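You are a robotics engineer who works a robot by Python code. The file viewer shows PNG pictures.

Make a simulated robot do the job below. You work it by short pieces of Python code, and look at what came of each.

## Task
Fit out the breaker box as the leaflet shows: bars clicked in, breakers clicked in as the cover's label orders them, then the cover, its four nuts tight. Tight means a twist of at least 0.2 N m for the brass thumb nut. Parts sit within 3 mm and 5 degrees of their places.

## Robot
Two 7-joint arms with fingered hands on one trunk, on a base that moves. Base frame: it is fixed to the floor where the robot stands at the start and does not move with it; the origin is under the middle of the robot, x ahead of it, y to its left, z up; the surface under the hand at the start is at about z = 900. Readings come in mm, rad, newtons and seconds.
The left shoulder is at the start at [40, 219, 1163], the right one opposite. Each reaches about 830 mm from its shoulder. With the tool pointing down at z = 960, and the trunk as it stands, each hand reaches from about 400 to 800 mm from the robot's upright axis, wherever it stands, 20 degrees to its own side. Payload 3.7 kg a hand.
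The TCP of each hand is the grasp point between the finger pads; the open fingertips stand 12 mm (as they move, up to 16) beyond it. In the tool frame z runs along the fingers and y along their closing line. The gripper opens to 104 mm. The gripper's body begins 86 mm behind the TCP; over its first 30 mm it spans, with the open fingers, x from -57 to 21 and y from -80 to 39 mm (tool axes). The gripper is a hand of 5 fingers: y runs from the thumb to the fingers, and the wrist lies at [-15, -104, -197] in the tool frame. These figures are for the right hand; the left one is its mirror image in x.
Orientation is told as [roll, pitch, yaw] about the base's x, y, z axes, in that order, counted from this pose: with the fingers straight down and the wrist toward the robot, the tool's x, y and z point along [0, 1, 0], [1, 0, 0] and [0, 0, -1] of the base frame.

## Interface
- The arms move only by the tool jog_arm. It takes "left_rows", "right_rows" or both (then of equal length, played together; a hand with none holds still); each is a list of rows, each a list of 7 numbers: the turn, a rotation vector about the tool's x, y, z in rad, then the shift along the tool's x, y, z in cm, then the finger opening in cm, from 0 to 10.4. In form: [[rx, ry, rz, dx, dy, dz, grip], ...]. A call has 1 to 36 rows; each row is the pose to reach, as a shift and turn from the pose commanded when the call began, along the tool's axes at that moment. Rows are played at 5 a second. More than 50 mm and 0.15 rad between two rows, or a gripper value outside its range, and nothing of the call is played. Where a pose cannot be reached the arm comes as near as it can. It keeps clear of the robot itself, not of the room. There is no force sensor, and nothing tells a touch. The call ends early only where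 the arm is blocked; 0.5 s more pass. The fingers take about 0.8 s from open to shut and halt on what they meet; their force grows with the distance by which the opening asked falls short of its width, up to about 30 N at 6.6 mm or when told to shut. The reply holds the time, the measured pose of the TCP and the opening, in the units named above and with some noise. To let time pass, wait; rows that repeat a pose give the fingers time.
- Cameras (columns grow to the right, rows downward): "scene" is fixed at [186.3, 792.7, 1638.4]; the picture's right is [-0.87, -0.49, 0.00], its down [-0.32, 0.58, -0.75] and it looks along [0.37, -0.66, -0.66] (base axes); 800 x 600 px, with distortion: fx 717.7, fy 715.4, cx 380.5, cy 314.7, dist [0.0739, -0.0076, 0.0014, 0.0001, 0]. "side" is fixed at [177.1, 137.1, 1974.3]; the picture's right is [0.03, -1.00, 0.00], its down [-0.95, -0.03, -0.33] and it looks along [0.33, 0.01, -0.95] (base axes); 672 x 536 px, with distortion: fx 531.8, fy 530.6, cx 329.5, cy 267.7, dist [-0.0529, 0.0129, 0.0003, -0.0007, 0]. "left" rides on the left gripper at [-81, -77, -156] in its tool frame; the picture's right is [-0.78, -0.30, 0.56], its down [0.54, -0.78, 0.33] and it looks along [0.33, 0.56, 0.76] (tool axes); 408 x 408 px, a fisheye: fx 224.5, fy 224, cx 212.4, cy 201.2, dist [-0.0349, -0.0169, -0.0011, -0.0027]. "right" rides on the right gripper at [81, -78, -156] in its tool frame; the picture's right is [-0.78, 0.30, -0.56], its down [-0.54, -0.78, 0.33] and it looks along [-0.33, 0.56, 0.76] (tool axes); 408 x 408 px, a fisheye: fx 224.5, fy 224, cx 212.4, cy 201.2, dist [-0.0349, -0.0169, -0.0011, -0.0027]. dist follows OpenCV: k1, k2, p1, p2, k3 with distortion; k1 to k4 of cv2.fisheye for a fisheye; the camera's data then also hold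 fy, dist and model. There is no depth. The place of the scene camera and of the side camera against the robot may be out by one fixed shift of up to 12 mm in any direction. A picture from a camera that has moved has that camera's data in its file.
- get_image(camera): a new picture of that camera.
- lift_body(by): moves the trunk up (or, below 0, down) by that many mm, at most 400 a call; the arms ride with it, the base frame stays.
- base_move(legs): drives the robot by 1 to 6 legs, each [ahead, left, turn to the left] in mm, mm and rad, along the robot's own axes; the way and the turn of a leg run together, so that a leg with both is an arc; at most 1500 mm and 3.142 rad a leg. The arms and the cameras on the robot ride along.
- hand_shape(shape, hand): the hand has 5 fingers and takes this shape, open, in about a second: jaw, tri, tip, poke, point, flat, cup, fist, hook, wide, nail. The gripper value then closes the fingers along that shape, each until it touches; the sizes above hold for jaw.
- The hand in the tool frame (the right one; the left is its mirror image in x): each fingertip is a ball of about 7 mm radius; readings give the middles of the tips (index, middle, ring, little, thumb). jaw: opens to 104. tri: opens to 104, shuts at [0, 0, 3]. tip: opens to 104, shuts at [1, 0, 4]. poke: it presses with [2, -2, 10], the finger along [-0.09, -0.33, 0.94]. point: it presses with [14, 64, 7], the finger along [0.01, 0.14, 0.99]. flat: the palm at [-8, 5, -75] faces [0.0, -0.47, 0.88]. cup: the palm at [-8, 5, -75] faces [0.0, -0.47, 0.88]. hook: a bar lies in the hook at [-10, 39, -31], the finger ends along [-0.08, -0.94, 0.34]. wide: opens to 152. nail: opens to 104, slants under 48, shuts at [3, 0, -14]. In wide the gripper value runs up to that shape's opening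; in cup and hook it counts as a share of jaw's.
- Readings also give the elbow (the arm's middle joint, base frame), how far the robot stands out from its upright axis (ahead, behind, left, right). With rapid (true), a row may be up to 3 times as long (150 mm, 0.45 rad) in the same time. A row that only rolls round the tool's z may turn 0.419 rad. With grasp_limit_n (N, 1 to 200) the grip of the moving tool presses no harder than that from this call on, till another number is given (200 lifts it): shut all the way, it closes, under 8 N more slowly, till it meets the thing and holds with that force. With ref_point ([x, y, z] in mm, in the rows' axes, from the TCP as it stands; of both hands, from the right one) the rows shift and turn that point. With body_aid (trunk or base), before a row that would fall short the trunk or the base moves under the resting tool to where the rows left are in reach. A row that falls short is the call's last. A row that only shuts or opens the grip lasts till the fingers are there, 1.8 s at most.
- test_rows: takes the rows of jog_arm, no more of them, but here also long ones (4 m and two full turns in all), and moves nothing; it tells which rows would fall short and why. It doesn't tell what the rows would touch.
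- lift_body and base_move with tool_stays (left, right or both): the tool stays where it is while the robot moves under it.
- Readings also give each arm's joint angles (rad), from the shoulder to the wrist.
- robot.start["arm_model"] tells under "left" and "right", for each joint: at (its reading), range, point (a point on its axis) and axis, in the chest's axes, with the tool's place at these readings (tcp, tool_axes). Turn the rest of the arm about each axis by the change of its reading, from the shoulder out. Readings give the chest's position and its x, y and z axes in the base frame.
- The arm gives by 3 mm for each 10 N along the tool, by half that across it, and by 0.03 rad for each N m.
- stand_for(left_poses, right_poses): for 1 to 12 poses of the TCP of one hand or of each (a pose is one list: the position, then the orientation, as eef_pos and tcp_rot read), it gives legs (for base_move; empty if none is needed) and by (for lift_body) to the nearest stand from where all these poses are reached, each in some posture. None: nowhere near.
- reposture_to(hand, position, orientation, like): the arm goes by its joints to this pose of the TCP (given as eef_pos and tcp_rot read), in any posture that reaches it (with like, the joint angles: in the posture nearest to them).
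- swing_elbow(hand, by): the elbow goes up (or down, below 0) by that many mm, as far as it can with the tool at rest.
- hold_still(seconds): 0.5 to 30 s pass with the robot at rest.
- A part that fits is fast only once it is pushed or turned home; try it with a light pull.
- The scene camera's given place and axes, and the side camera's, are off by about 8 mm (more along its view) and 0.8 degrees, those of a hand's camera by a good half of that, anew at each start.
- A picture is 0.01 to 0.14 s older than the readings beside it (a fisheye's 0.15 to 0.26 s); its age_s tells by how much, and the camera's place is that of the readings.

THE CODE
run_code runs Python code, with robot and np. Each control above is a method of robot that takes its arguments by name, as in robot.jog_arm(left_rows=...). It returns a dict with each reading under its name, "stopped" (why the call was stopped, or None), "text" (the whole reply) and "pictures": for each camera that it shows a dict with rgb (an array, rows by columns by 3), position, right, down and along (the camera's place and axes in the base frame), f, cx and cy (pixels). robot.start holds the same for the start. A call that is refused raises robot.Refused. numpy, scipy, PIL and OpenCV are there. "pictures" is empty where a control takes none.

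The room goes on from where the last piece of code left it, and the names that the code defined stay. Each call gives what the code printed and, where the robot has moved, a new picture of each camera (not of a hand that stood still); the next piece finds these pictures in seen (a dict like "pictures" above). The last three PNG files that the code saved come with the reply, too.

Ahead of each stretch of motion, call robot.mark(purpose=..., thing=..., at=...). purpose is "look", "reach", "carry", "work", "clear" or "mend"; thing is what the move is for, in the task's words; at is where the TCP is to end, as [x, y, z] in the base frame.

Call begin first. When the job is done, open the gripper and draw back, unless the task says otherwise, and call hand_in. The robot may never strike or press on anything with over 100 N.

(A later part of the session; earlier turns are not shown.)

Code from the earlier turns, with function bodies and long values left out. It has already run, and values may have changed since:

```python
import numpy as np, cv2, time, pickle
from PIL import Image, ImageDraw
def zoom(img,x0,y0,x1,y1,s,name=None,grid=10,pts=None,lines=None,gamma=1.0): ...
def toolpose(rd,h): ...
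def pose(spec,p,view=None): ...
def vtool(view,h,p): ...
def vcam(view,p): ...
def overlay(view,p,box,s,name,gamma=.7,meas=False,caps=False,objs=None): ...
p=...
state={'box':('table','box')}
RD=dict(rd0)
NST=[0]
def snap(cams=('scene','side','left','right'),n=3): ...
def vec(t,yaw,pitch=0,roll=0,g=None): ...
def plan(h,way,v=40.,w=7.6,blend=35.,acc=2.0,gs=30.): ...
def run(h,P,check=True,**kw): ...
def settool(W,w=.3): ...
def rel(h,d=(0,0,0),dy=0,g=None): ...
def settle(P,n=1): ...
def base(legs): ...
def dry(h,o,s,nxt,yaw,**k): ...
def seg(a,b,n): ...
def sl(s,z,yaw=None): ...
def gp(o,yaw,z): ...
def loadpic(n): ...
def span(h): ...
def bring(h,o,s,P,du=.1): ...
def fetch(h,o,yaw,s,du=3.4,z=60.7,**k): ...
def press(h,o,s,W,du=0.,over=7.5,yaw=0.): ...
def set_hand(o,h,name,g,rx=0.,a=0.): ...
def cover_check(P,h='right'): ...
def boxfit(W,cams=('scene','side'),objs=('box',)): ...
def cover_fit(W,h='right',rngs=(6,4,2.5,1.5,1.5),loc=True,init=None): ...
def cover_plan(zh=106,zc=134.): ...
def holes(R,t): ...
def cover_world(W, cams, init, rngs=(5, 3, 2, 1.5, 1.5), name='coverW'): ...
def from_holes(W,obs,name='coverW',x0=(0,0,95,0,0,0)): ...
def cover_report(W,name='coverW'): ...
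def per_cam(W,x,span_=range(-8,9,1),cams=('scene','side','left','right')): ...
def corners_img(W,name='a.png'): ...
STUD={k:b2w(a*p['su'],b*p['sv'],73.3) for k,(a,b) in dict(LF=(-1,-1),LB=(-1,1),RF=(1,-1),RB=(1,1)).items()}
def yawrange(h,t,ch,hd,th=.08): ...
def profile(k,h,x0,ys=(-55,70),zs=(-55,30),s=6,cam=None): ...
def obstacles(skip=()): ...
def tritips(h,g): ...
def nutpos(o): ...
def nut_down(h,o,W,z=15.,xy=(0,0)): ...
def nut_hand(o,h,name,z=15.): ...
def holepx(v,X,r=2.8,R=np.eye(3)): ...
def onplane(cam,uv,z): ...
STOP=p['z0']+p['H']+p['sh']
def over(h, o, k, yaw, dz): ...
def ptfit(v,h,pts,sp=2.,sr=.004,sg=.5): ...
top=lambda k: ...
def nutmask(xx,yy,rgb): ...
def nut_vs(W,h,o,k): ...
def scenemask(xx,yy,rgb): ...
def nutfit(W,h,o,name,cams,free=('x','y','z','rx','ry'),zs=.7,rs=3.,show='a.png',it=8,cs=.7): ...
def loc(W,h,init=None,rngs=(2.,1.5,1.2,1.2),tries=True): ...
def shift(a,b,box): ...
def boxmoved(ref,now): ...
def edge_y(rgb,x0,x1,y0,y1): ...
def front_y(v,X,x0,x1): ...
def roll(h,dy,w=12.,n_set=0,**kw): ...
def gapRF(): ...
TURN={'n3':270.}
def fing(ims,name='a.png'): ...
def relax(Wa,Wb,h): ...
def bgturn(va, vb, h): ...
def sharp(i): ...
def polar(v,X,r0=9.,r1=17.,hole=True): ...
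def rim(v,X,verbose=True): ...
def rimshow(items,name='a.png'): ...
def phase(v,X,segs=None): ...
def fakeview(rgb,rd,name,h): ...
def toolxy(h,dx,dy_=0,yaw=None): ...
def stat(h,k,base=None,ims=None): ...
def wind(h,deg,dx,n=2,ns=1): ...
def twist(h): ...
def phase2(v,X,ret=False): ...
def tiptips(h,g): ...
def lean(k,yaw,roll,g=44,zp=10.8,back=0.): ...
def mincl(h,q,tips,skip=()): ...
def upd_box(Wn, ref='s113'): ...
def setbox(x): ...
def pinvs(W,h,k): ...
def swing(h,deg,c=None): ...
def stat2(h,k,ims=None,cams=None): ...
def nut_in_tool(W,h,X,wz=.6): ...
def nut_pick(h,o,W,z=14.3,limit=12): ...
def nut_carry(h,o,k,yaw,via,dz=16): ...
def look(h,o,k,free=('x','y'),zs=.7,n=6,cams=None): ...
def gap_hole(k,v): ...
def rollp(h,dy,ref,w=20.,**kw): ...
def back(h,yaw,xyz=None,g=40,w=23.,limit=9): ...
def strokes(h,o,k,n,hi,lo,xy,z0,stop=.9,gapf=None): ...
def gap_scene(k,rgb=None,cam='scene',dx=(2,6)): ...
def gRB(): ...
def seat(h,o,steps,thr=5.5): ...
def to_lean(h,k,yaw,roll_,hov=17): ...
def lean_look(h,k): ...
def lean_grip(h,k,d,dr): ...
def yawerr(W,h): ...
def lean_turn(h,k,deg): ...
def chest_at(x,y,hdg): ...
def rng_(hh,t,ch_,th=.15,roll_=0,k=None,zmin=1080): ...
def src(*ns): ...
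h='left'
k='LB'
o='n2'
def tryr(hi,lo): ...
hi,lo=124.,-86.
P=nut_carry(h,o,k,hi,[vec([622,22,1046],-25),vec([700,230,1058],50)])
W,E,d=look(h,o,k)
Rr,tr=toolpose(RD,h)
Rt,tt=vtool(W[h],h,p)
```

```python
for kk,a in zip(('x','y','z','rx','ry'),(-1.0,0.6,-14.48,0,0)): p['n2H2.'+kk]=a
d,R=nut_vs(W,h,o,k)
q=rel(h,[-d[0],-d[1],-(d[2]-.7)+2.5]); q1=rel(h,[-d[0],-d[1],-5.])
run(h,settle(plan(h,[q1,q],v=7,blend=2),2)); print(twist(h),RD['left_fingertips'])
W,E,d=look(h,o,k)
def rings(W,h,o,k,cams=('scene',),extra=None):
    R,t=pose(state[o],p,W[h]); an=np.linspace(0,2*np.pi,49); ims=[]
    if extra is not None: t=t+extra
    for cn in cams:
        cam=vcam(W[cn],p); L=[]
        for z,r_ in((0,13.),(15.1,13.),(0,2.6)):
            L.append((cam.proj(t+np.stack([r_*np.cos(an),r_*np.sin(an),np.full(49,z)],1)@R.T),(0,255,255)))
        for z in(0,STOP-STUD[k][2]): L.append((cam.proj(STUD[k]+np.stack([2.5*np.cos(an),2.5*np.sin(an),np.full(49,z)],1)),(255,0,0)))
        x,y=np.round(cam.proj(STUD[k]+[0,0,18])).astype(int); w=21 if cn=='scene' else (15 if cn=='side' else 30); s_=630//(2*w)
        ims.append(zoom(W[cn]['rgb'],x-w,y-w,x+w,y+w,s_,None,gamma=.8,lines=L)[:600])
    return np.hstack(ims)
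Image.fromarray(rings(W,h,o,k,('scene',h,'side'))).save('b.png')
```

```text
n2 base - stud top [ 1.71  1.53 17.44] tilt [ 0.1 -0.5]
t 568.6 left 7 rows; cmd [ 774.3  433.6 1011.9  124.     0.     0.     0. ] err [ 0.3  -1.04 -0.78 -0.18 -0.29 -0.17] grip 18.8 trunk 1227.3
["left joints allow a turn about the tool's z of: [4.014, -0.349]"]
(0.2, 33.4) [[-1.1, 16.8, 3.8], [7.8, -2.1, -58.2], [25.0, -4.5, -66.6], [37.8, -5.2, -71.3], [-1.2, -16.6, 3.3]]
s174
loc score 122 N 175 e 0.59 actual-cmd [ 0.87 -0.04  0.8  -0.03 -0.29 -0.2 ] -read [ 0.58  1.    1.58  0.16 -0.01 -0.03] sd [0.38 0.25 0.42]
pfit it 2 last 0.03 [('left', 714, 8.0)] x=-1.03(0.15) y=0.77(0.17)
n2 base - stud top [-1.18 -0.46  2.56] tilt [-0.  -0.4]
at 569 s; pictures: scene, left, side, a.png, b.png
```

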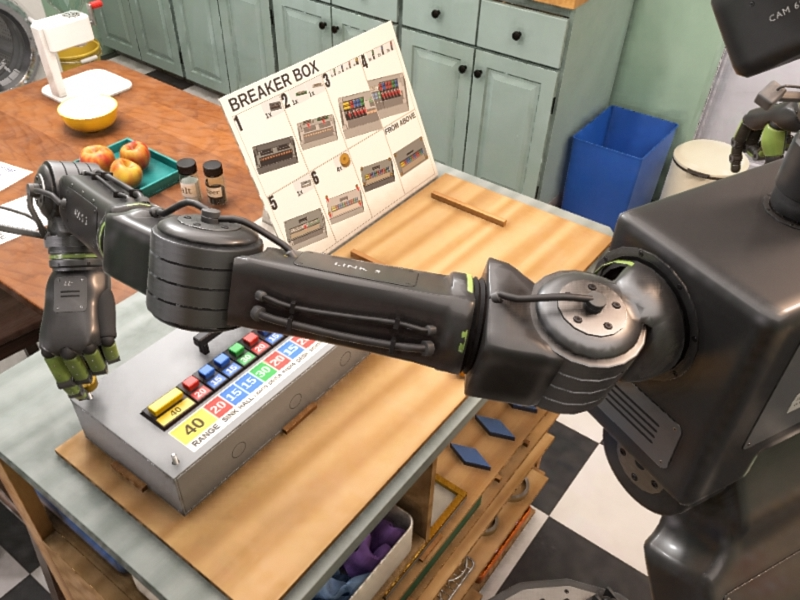

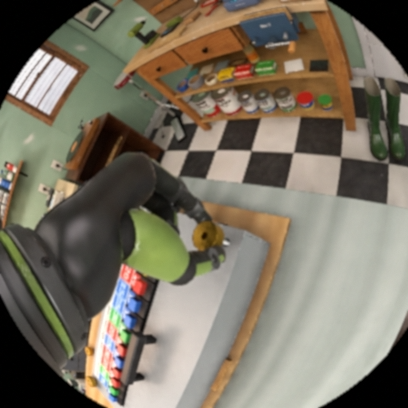

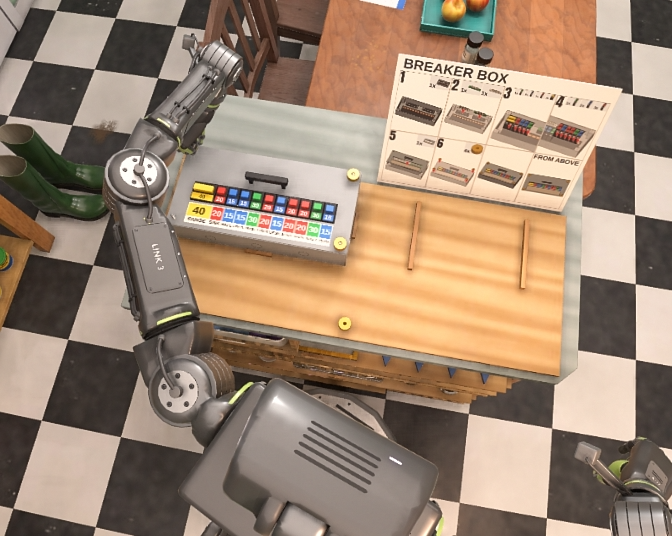

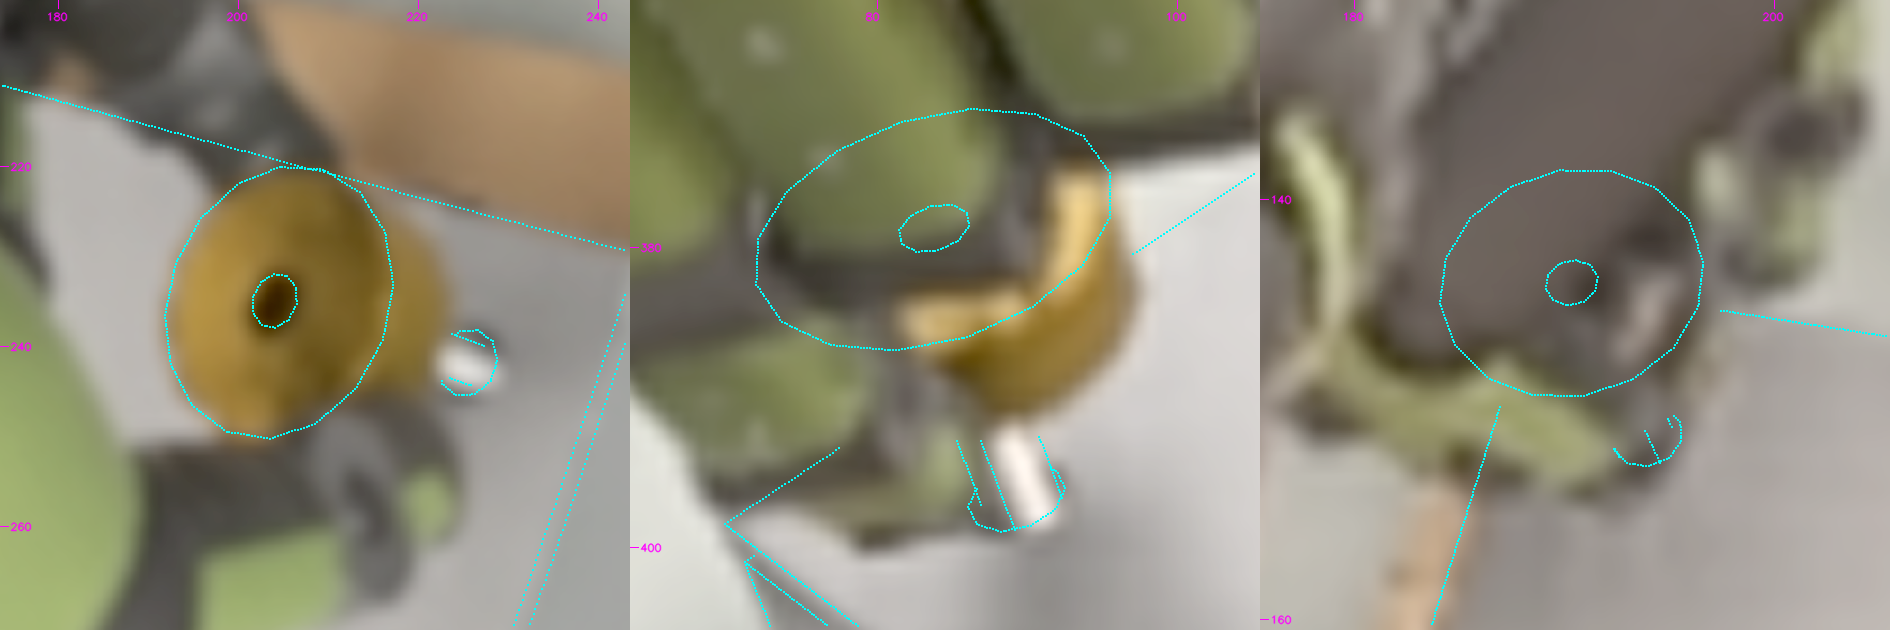

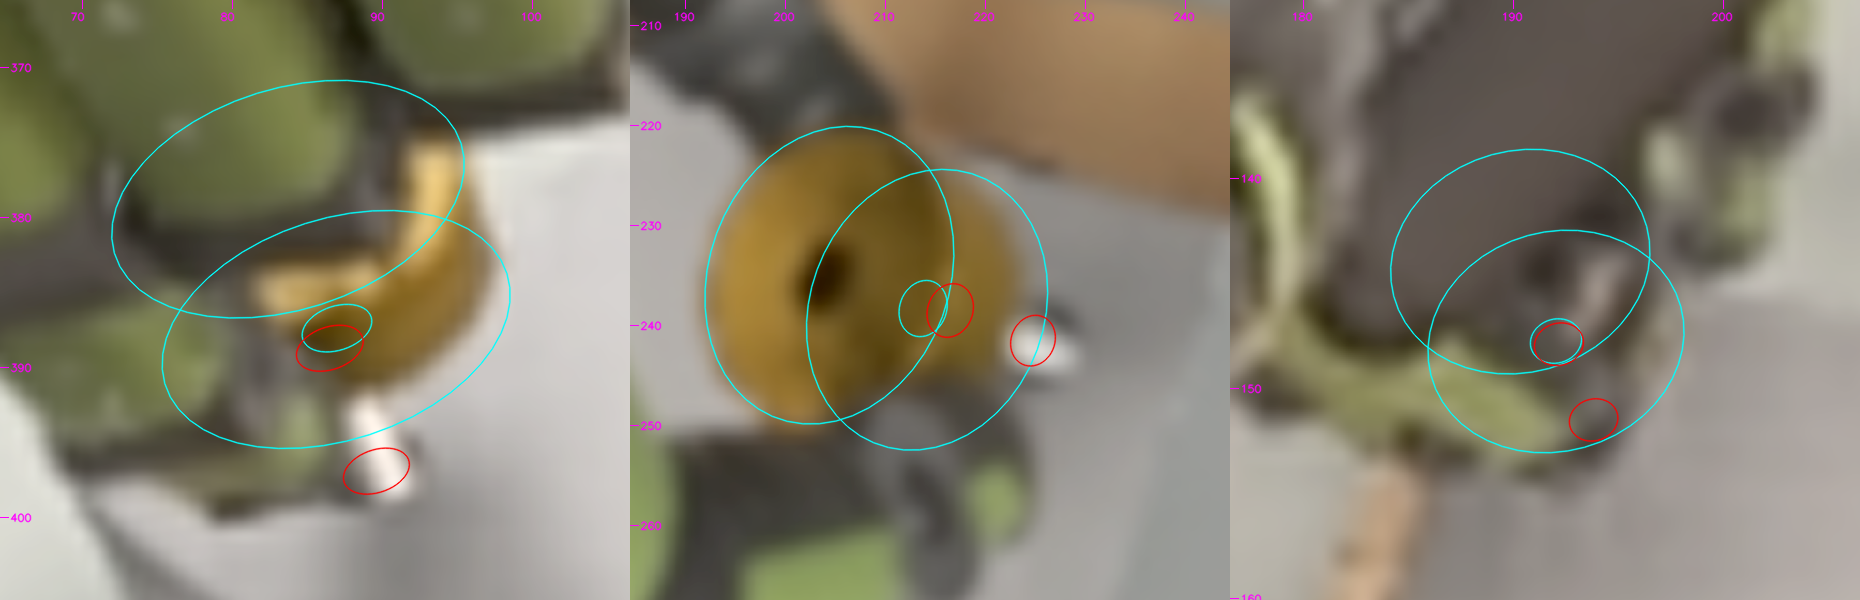

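```python
q=rel(h,[1.0,.35,-1.0]); run(h,[q,q,q])
W,E,d=look(h,o,k)
if np.hypot(*d[:2])<.6:
    q=rel(h,[-d[0]*.5,-d[1]*.5,-d[2]-3.5]); run(h,settle(plan(h,[q],v=2.5),2)); print(twist(h),RD['left_fingertips'])
    W,E,d=look(h,o,k)
```

```text
t 569.3 left 3 rows; cmd [ 775.3  434.  1010.9  124.     0.     0.     0. ] err [-0.1  -1.39  0.22 -0.18 -0.29 -0.17] grip 18.8 trunk 1227.3
["left joints allow a turn about the tool's z of: [4.014, -0.349]"]
s175
loc score 123 N 171 e 0.54 actual-cmd [ 0.85 -0.73  1.22 -0.06 -0.29 -0.23] -read [ 0.95  0.66  1.    0.13 -0.01 -0.06] sd [0.39 0.27 0.43]
pfit it 0 last 0.03 [('left', 702, 7.6)] x=-1.06(0.15) y=0.75(0.16)
n2 base - stud top [-0.22 -0.82  1.97] tilt [-0.  -0.4]
at 569 s; pictures: scene, side, b.png, a.png
```

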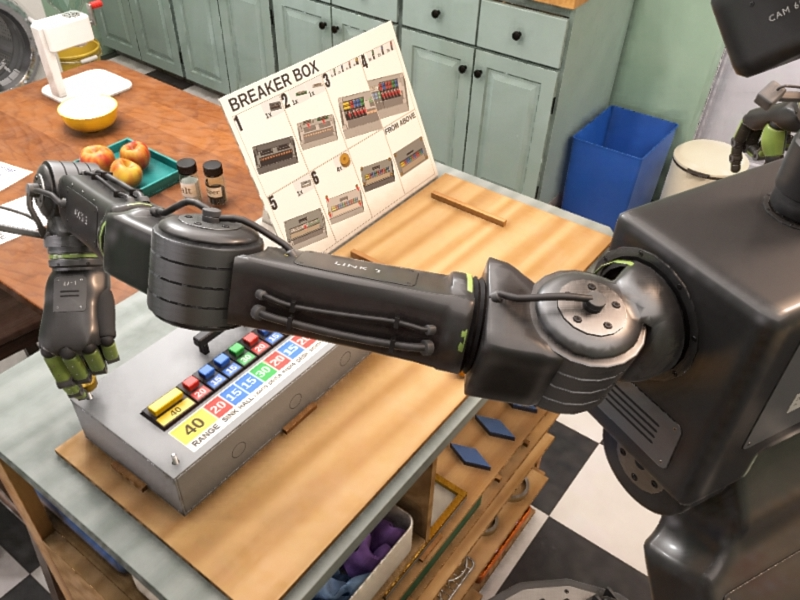

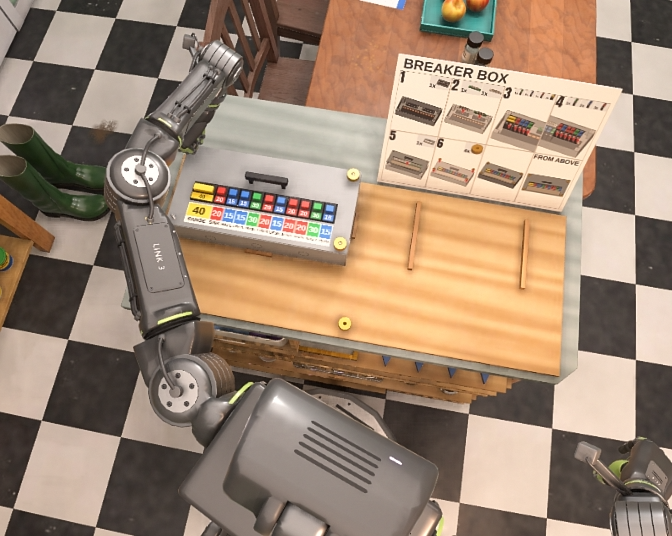

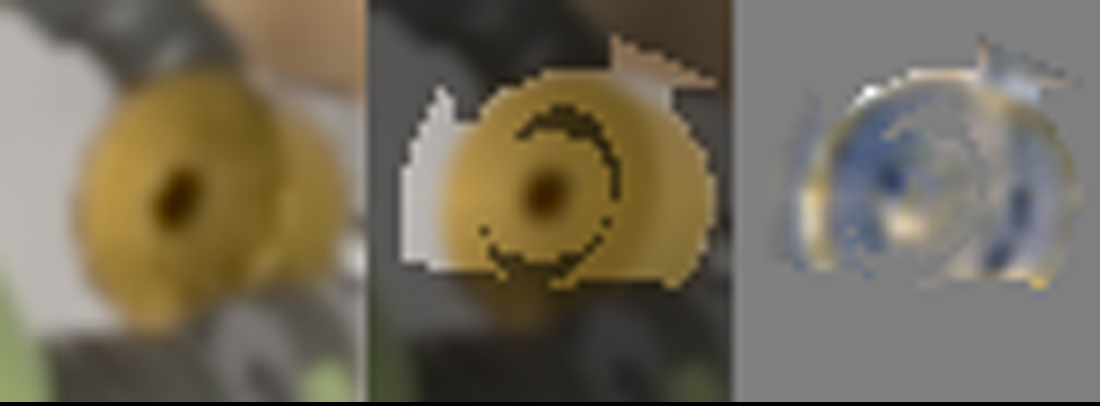

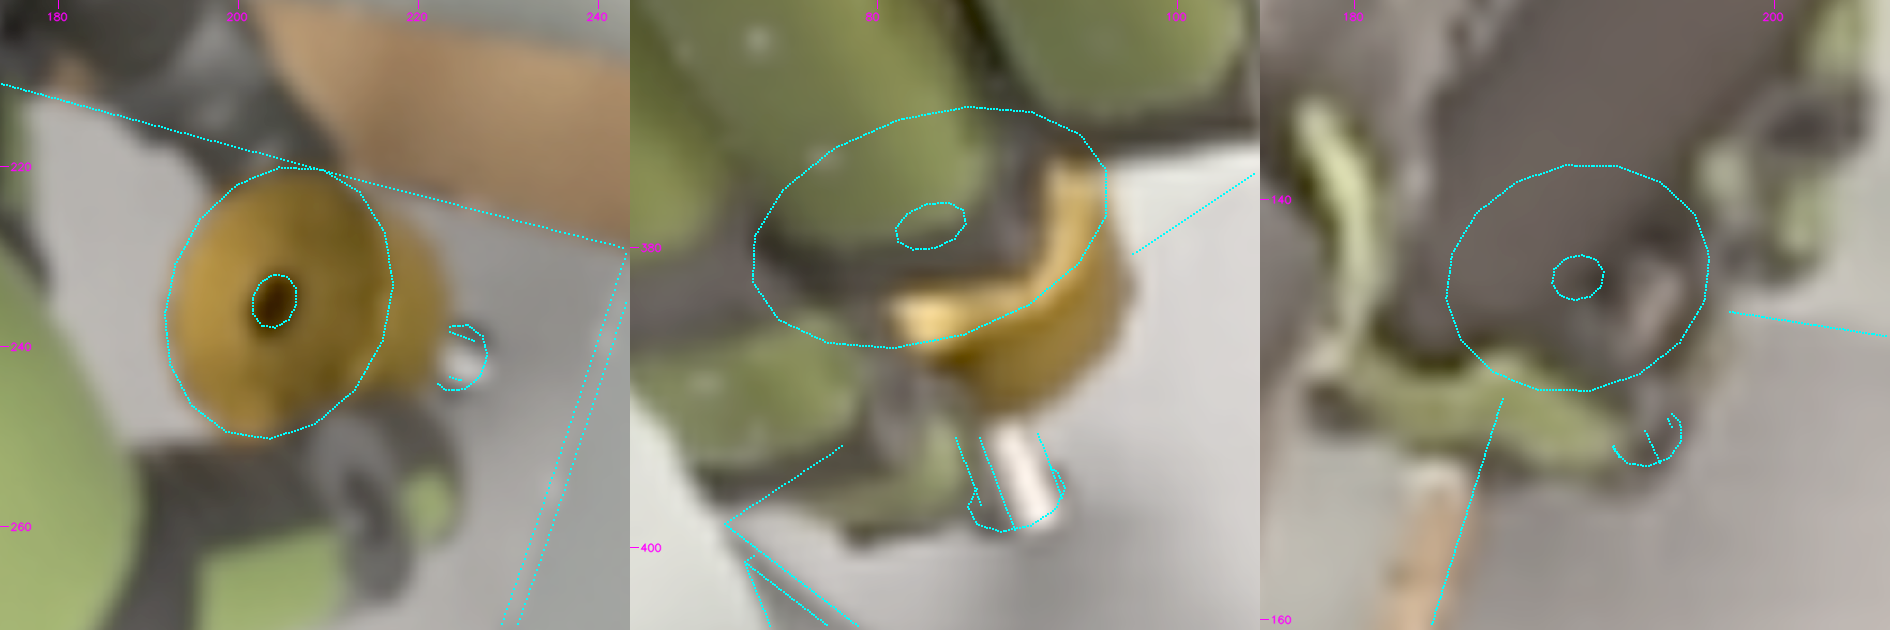

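```python
q1=rel(h,[.25,.7,-.5]); q=rel(h,[.25,.7,-1.97-3.5]); run(h,settle(np.vstack([q1,rel(h,[.25,.7,-2.]),rel(h,[.25,.7,-3.7]),q]),2)); print(twist(h),RD['left_fingertips'])
W,E,d=look(h,o,k)
```

```text
t 570.7 left 6 rows; cmd [ 775.6  434.7 1005.4  124.     0.     0.     0. ] err [ 0.85 -2.59 -0.21 -0.07 -0.29 -0.17] grip 19.0 trunk 1227.3
["left joints allow a turn about the tool's z of: [4.014, -0.349]"]
(-3.2, 34.4) [[-1.9, 16.9, 3.8], [7.8, -2.1, -58.2], [25.0, -4.5, -66.6], [37.8, -5.2, -71.3], [0.0, -17.4, 3.5]]
s176
loc score 116 N 152 e 0.47 actual-cmd [ 0.65 -0.45  1.32  0.03 -0.22 -0.14] -read [-0.2   2.14  1.53  0.09  0.07  0.04] sd [0.39 0.26 0.44]
pfit it 2 last 0.02 [('left', 728, 7.9)] x=-1.12(0.15) y=0.60(0.19)
n2 base - stud top [-0.15 -0.03 -3.39] tilt [ 0.  -0.3]
at 571 s; pictures: scene, left, side, b.png, a.png
```

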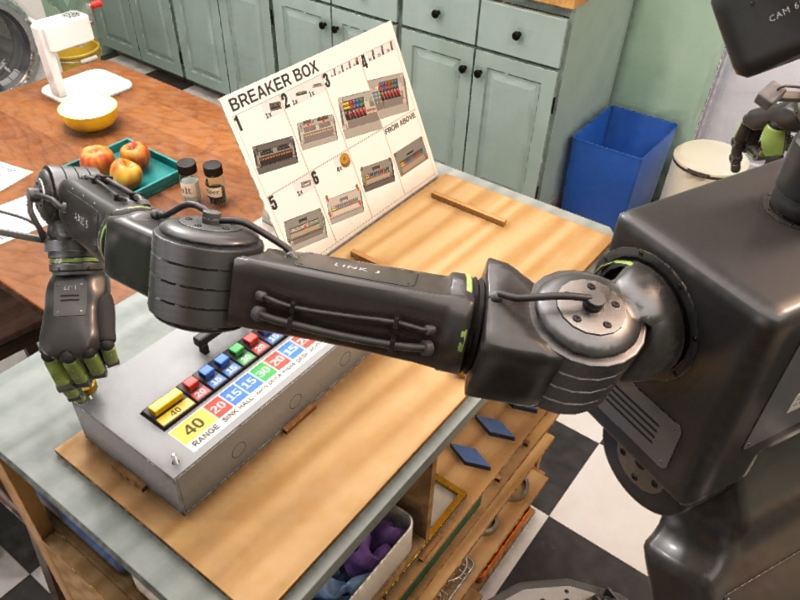

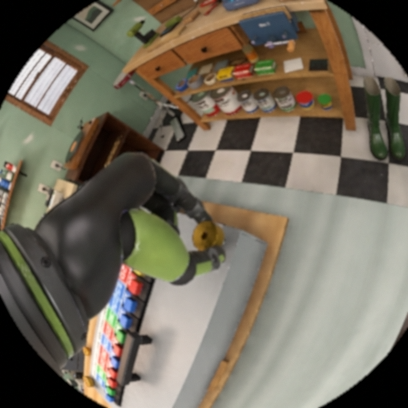

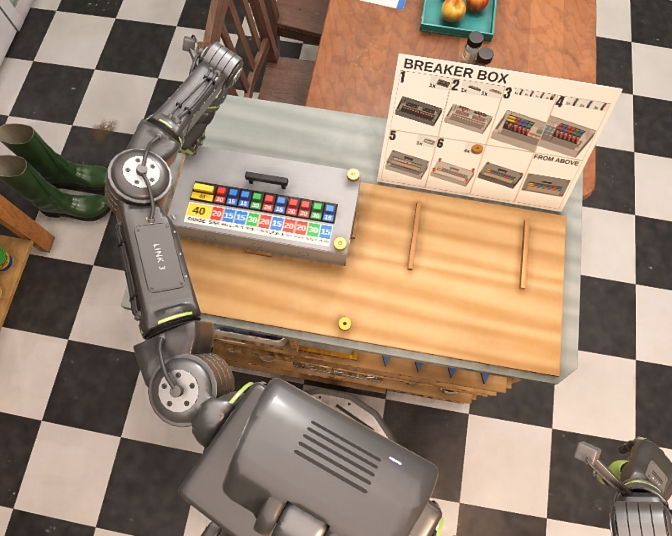

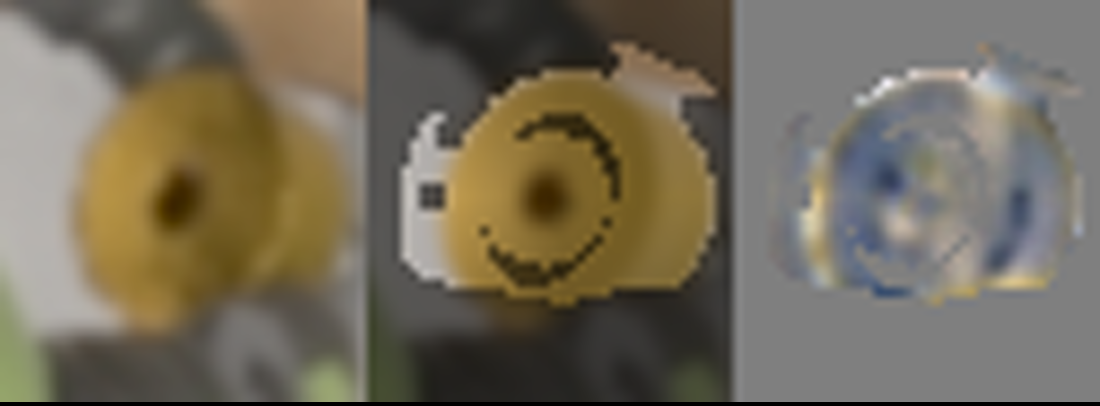

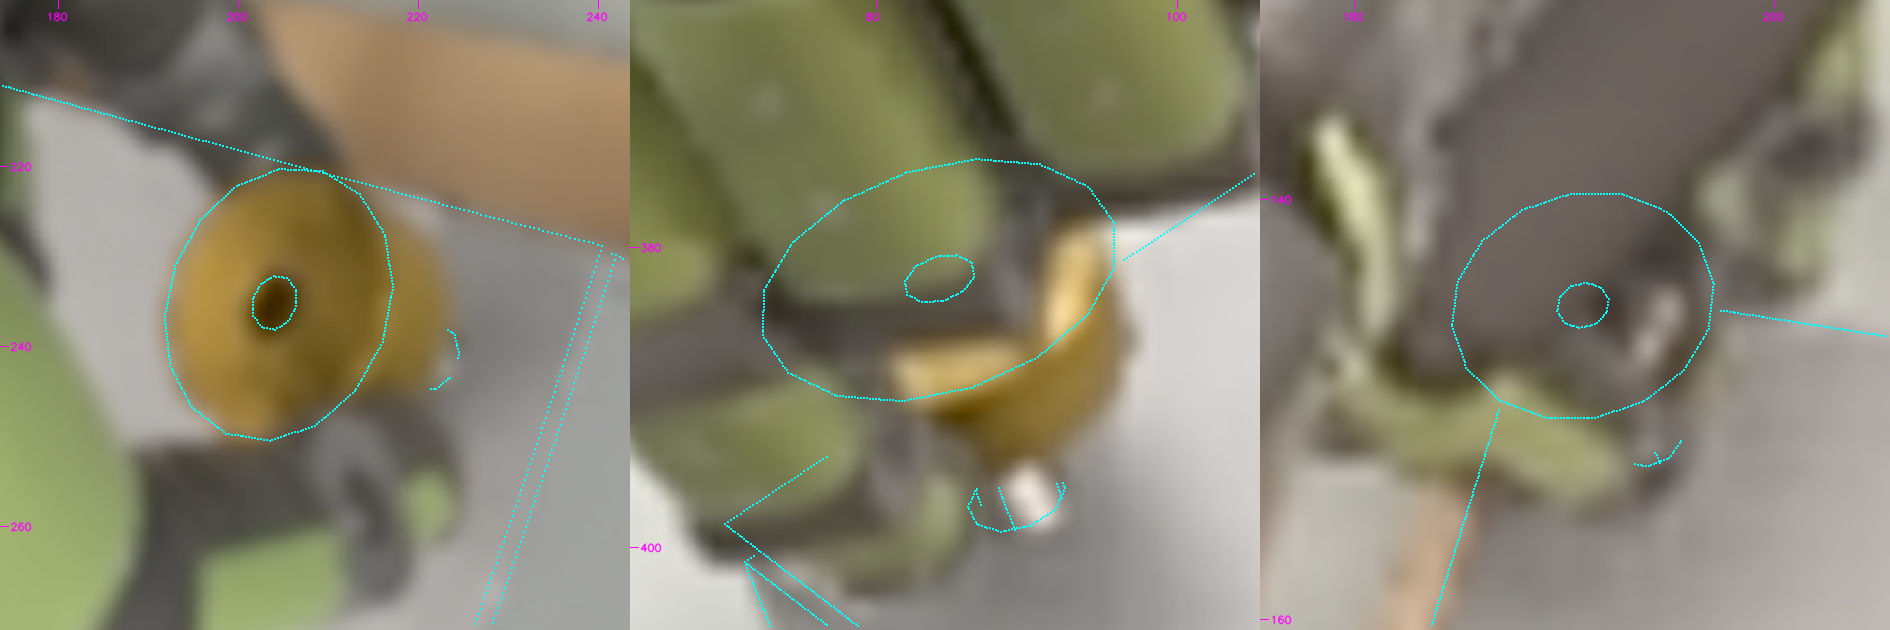

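```python
q=rel(h,[0,0,-8.6]); run(h,settle(plan(h,[q],v=3),2)); print(twist(h),RD['left_fingertips'])
W,E,d=look(h,o,k)
```

```text
t 572.2 left 7 rows; cmd [775.6 434.7 996.8 124.    0.    0.    0. ] err [ 0.75 -0.39  1.29 -0.18 -0.29 -0.17] grip 19.9 trunk 1227.4
["left joints allow a turn about the tool's z of: [4.014, -0.349]"]
(-3.2, 34.4) [[-1.9, 16.9, 3.8], [7.8, -2.1, -58.2], [25.0, -4.5, -66.6], [37.8, -5.2, -71.3], [0.0, -17.4, 3.5]]
s177
loc score 113 N 155 e 0.57 actual-cmd [ 0.58 -0.62  2.71 -0.01 -0.26 -0.22] -read [-0.16 -0.23  1.43  0.18  0.03 -0.05] sd [0.37 0.23 0.43]
pfit it 1 last 0.03 [('left', 645, 6.5)] x=-1.02(0.25) y=0.56(0.25)
n2 base - stud top [ -0.08  -0.16 -10.6 ] tilt [-0.  -0.3]
at 572 s; pictures: scene, left, side, b.png, a.png
```

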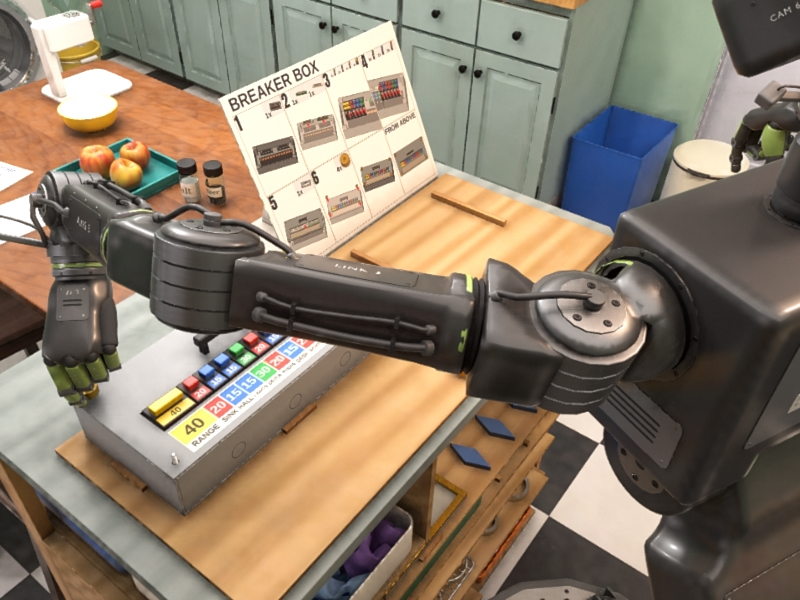

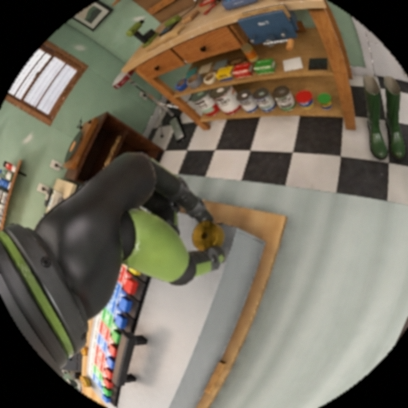

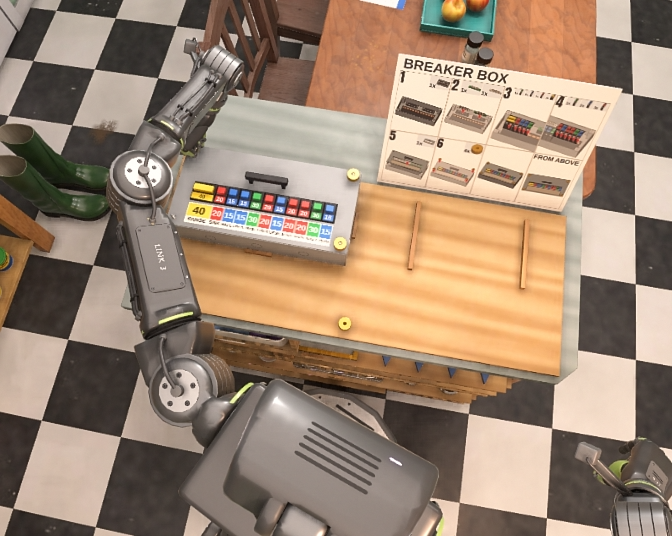

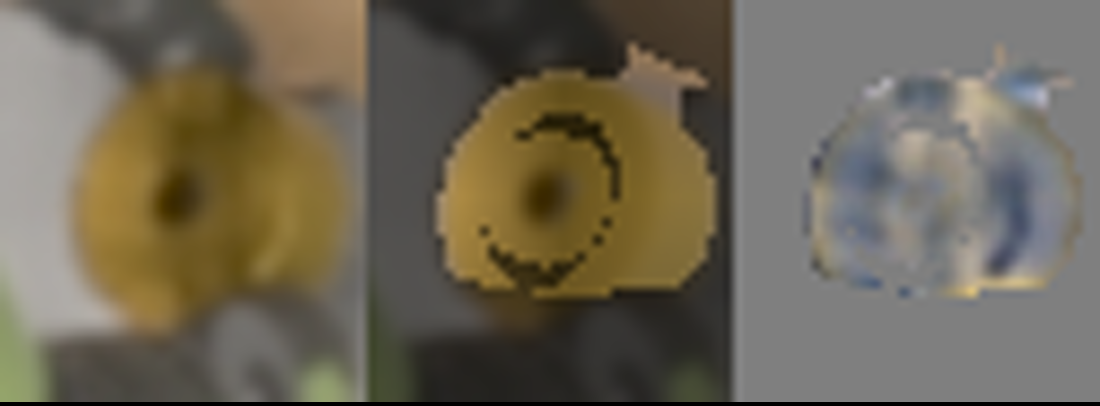

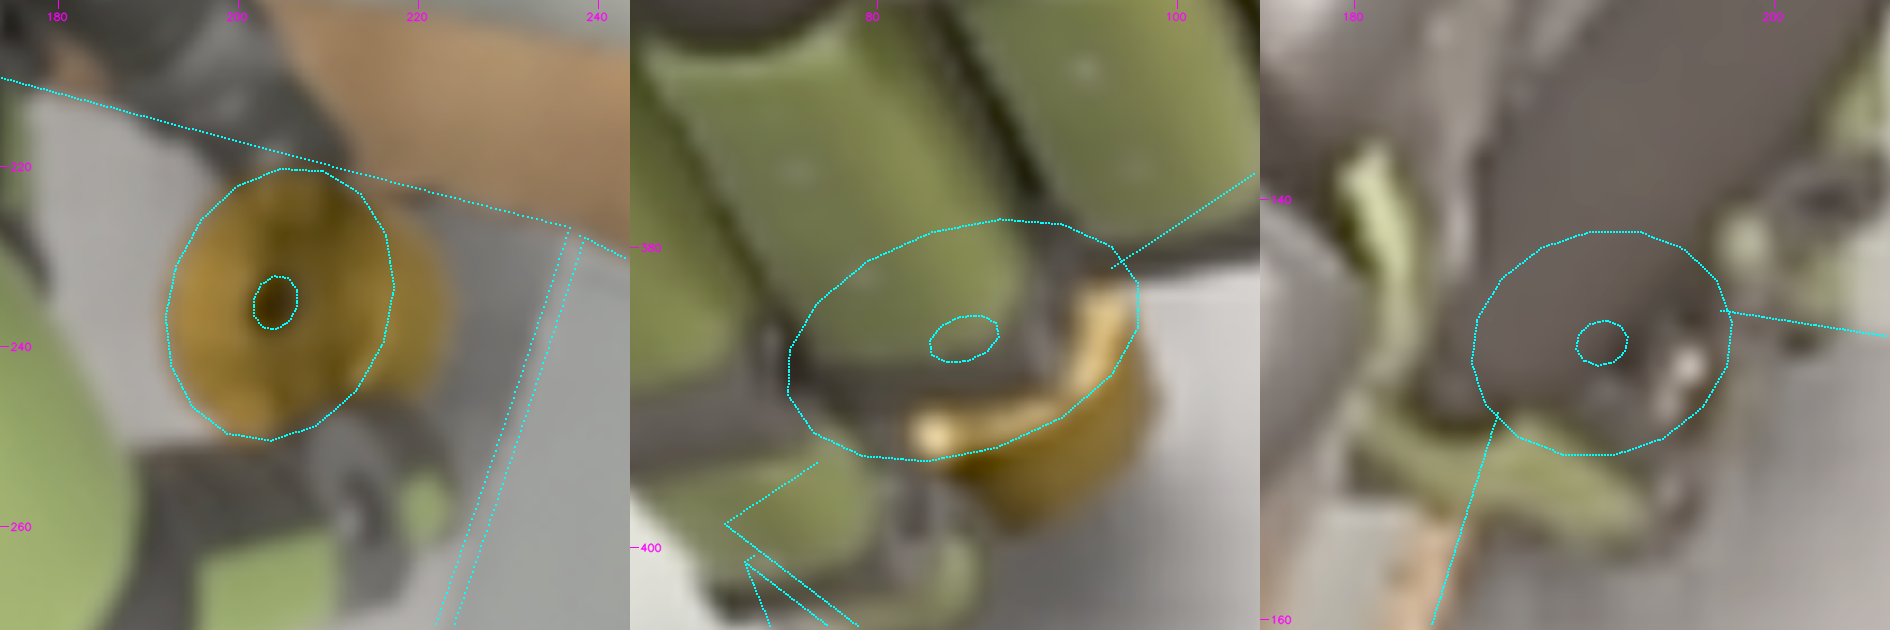

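```python
robot.mark(purpose='work',thing='brass thumb nut',at=[775.,434.,997.])
g0=gap_scene(k,dx=(2,7)); print(g0)
rollp(h,lo-hi,(1.0,.5),w=18.); TURN[o]=hi-lo
W=snap(('scene',h,'side'),n=6); settool(W); E=loc(W,h)
nutfit(W,h,o,o+'H%d'%NST[0],(h,),free=('x','y'),show='b.png'); d,R=nut_vs(W,h,o,k)
x,y=np.round(vcam(W['scene'],p).proj(STUD[k]+[0,0,15])).astype(int)
Image.fromarray(np.hstack([overlay(W[h],p,(170,200,240,270),9,None),overlay(W['scene'],p,(x-21,y-21,x+21,y+21),15,None)])).save('a.png'); print(gap_scene(k,dx=(-2,5)))
```

```text
(3.85, [4.2, 4.2, 3.8, 3.8, 3.5])
t 575.5 cmd [773.4 435.  996.8 -86.    0.    0.    0. ] err [ 1.79 -1.17  0.49 -0.23 -0.06  0.52] (-1.7, 33.8) [[-1.9, 16.9, 3.8], [-0.9, -16.9, 3.3]]
s178
loc score 298 N 419 e 0.56 actual-cmd [ 1.08 -0.18  1.81  0.57 -0.4   0.56] -read [-0.7   0.99  1.32  0.8  -0.34  0.04] sd [0.09 0.1  0.18]
pfit it 3 last 0.03 [('left', 673, 22.9)] x=-0.86(0.26) y=0.82(0.29)
n2 base - stud top [  0.49  -0.25 -11.49] tilt [-0.6  0.4]
(4.32, [1.8, 5.6, 5.2, 2.5, 1.5, 4.3, 6.2])
at 575 s; pictures: scene, left, side, b.png, a.png
```

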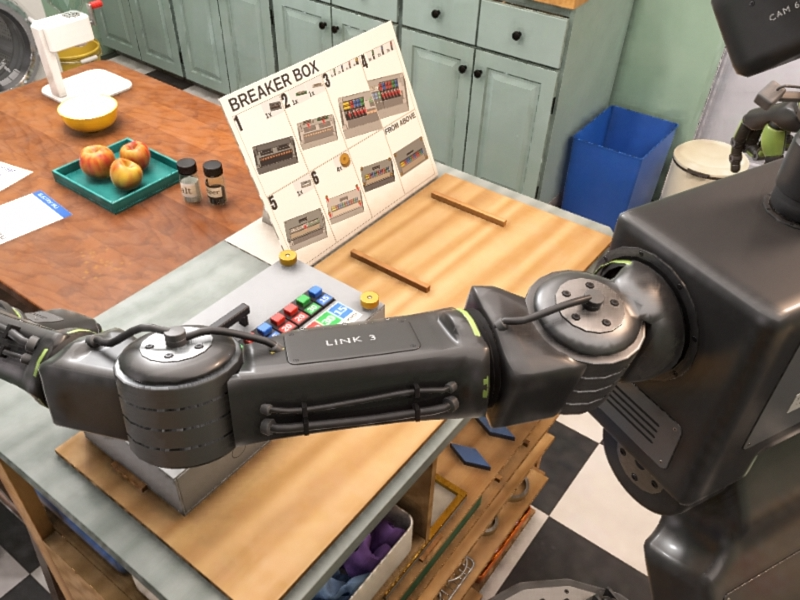

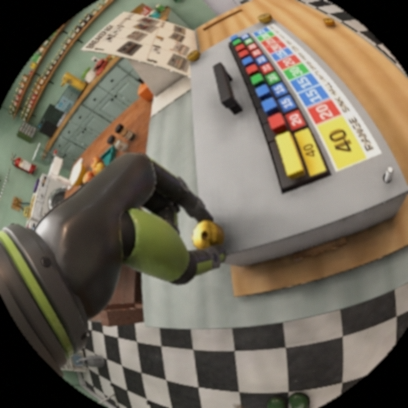

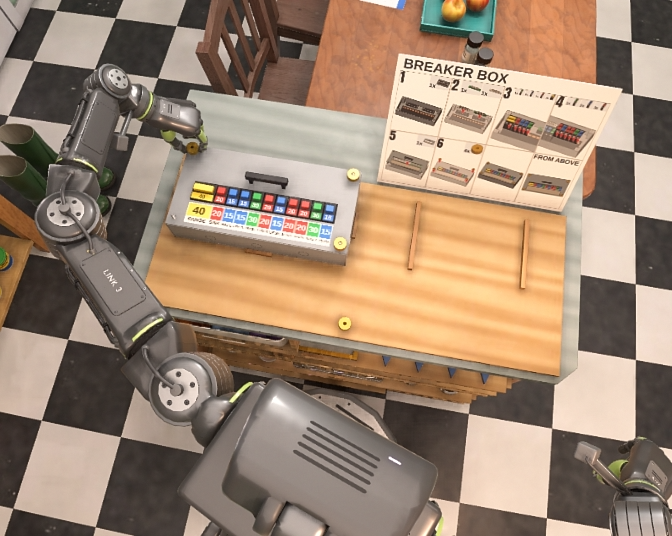

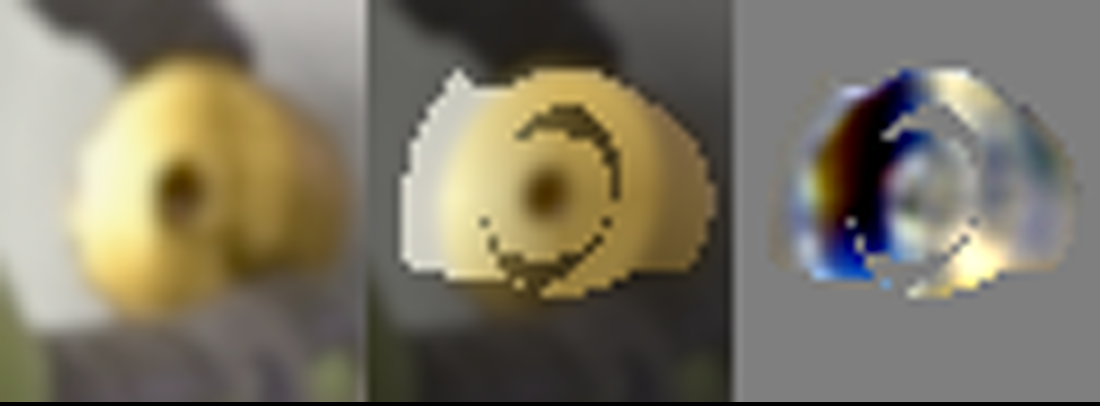

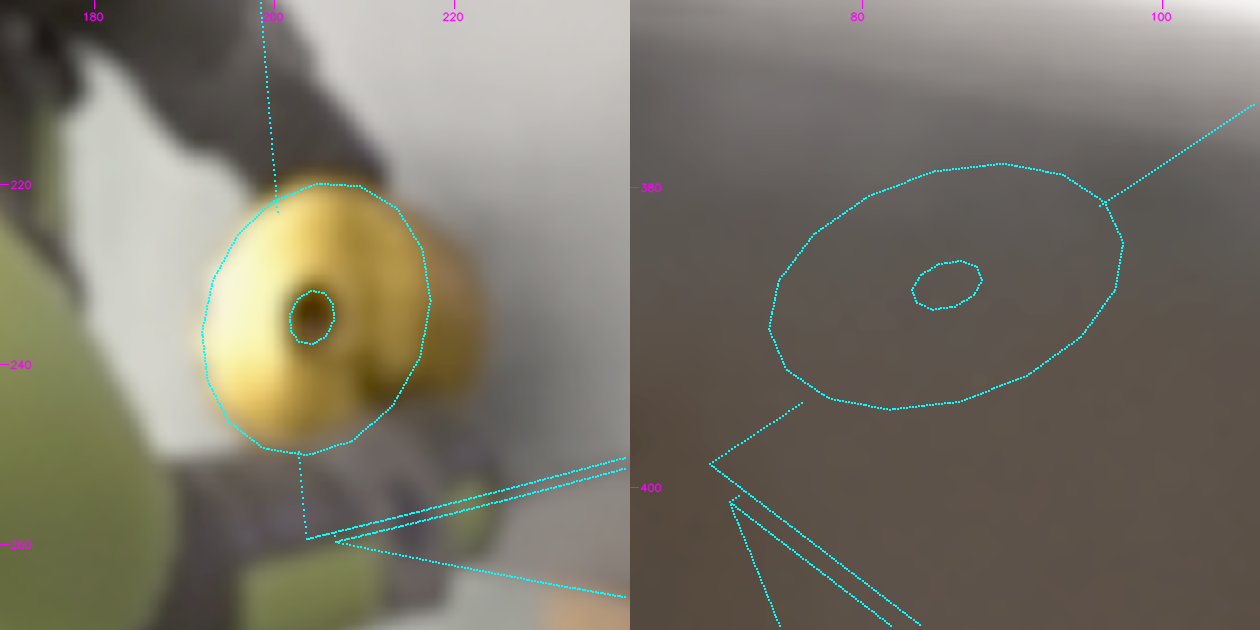

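```python
XY=np.array([774.3,434.6])
strokes(h,o,k,2,hi,lo,XY,995.9,stop=.9,gapf=lambda:gap_scene(k,dx=(2,7)))
W=snap((h,'side'),n=6); settool(W); E=loc(W,h)
Image.fromarray(overlay(W[h],p,(170,200,240,270),9,None)).save('a.png')
```

```text
t 581.0 left 15 rows; cmd [774.3 434.6 995.8 124.    0.    0.    0. ] err [-0.9  -2.3  -0.57  0.27  0.11 -0.06] grip 19.7 trunk 1232.8
["left joints allow a turn about the tool's z of: [4.014, -0.349]"]
  tips [[-0.1, 16.5, 4.2], [0.2, -20.4, 3.1]] (-0.5, 36.9)
  == turned 210.0 gap (-2.49, [7.4, 7.2, -2.5, -2.7, -2.9])
s179
loc score 112 N 148 e 0.48 actual-cmd [ 0.42 -0.12  0.59  0.35  0.03 -0.06] -read [ 1.32  2.18  1.16  0.08 -0.09 -0.  ] sd [0.38 0.23 0.44]
at 581 s; pictures: scene, left, side, a.png
```

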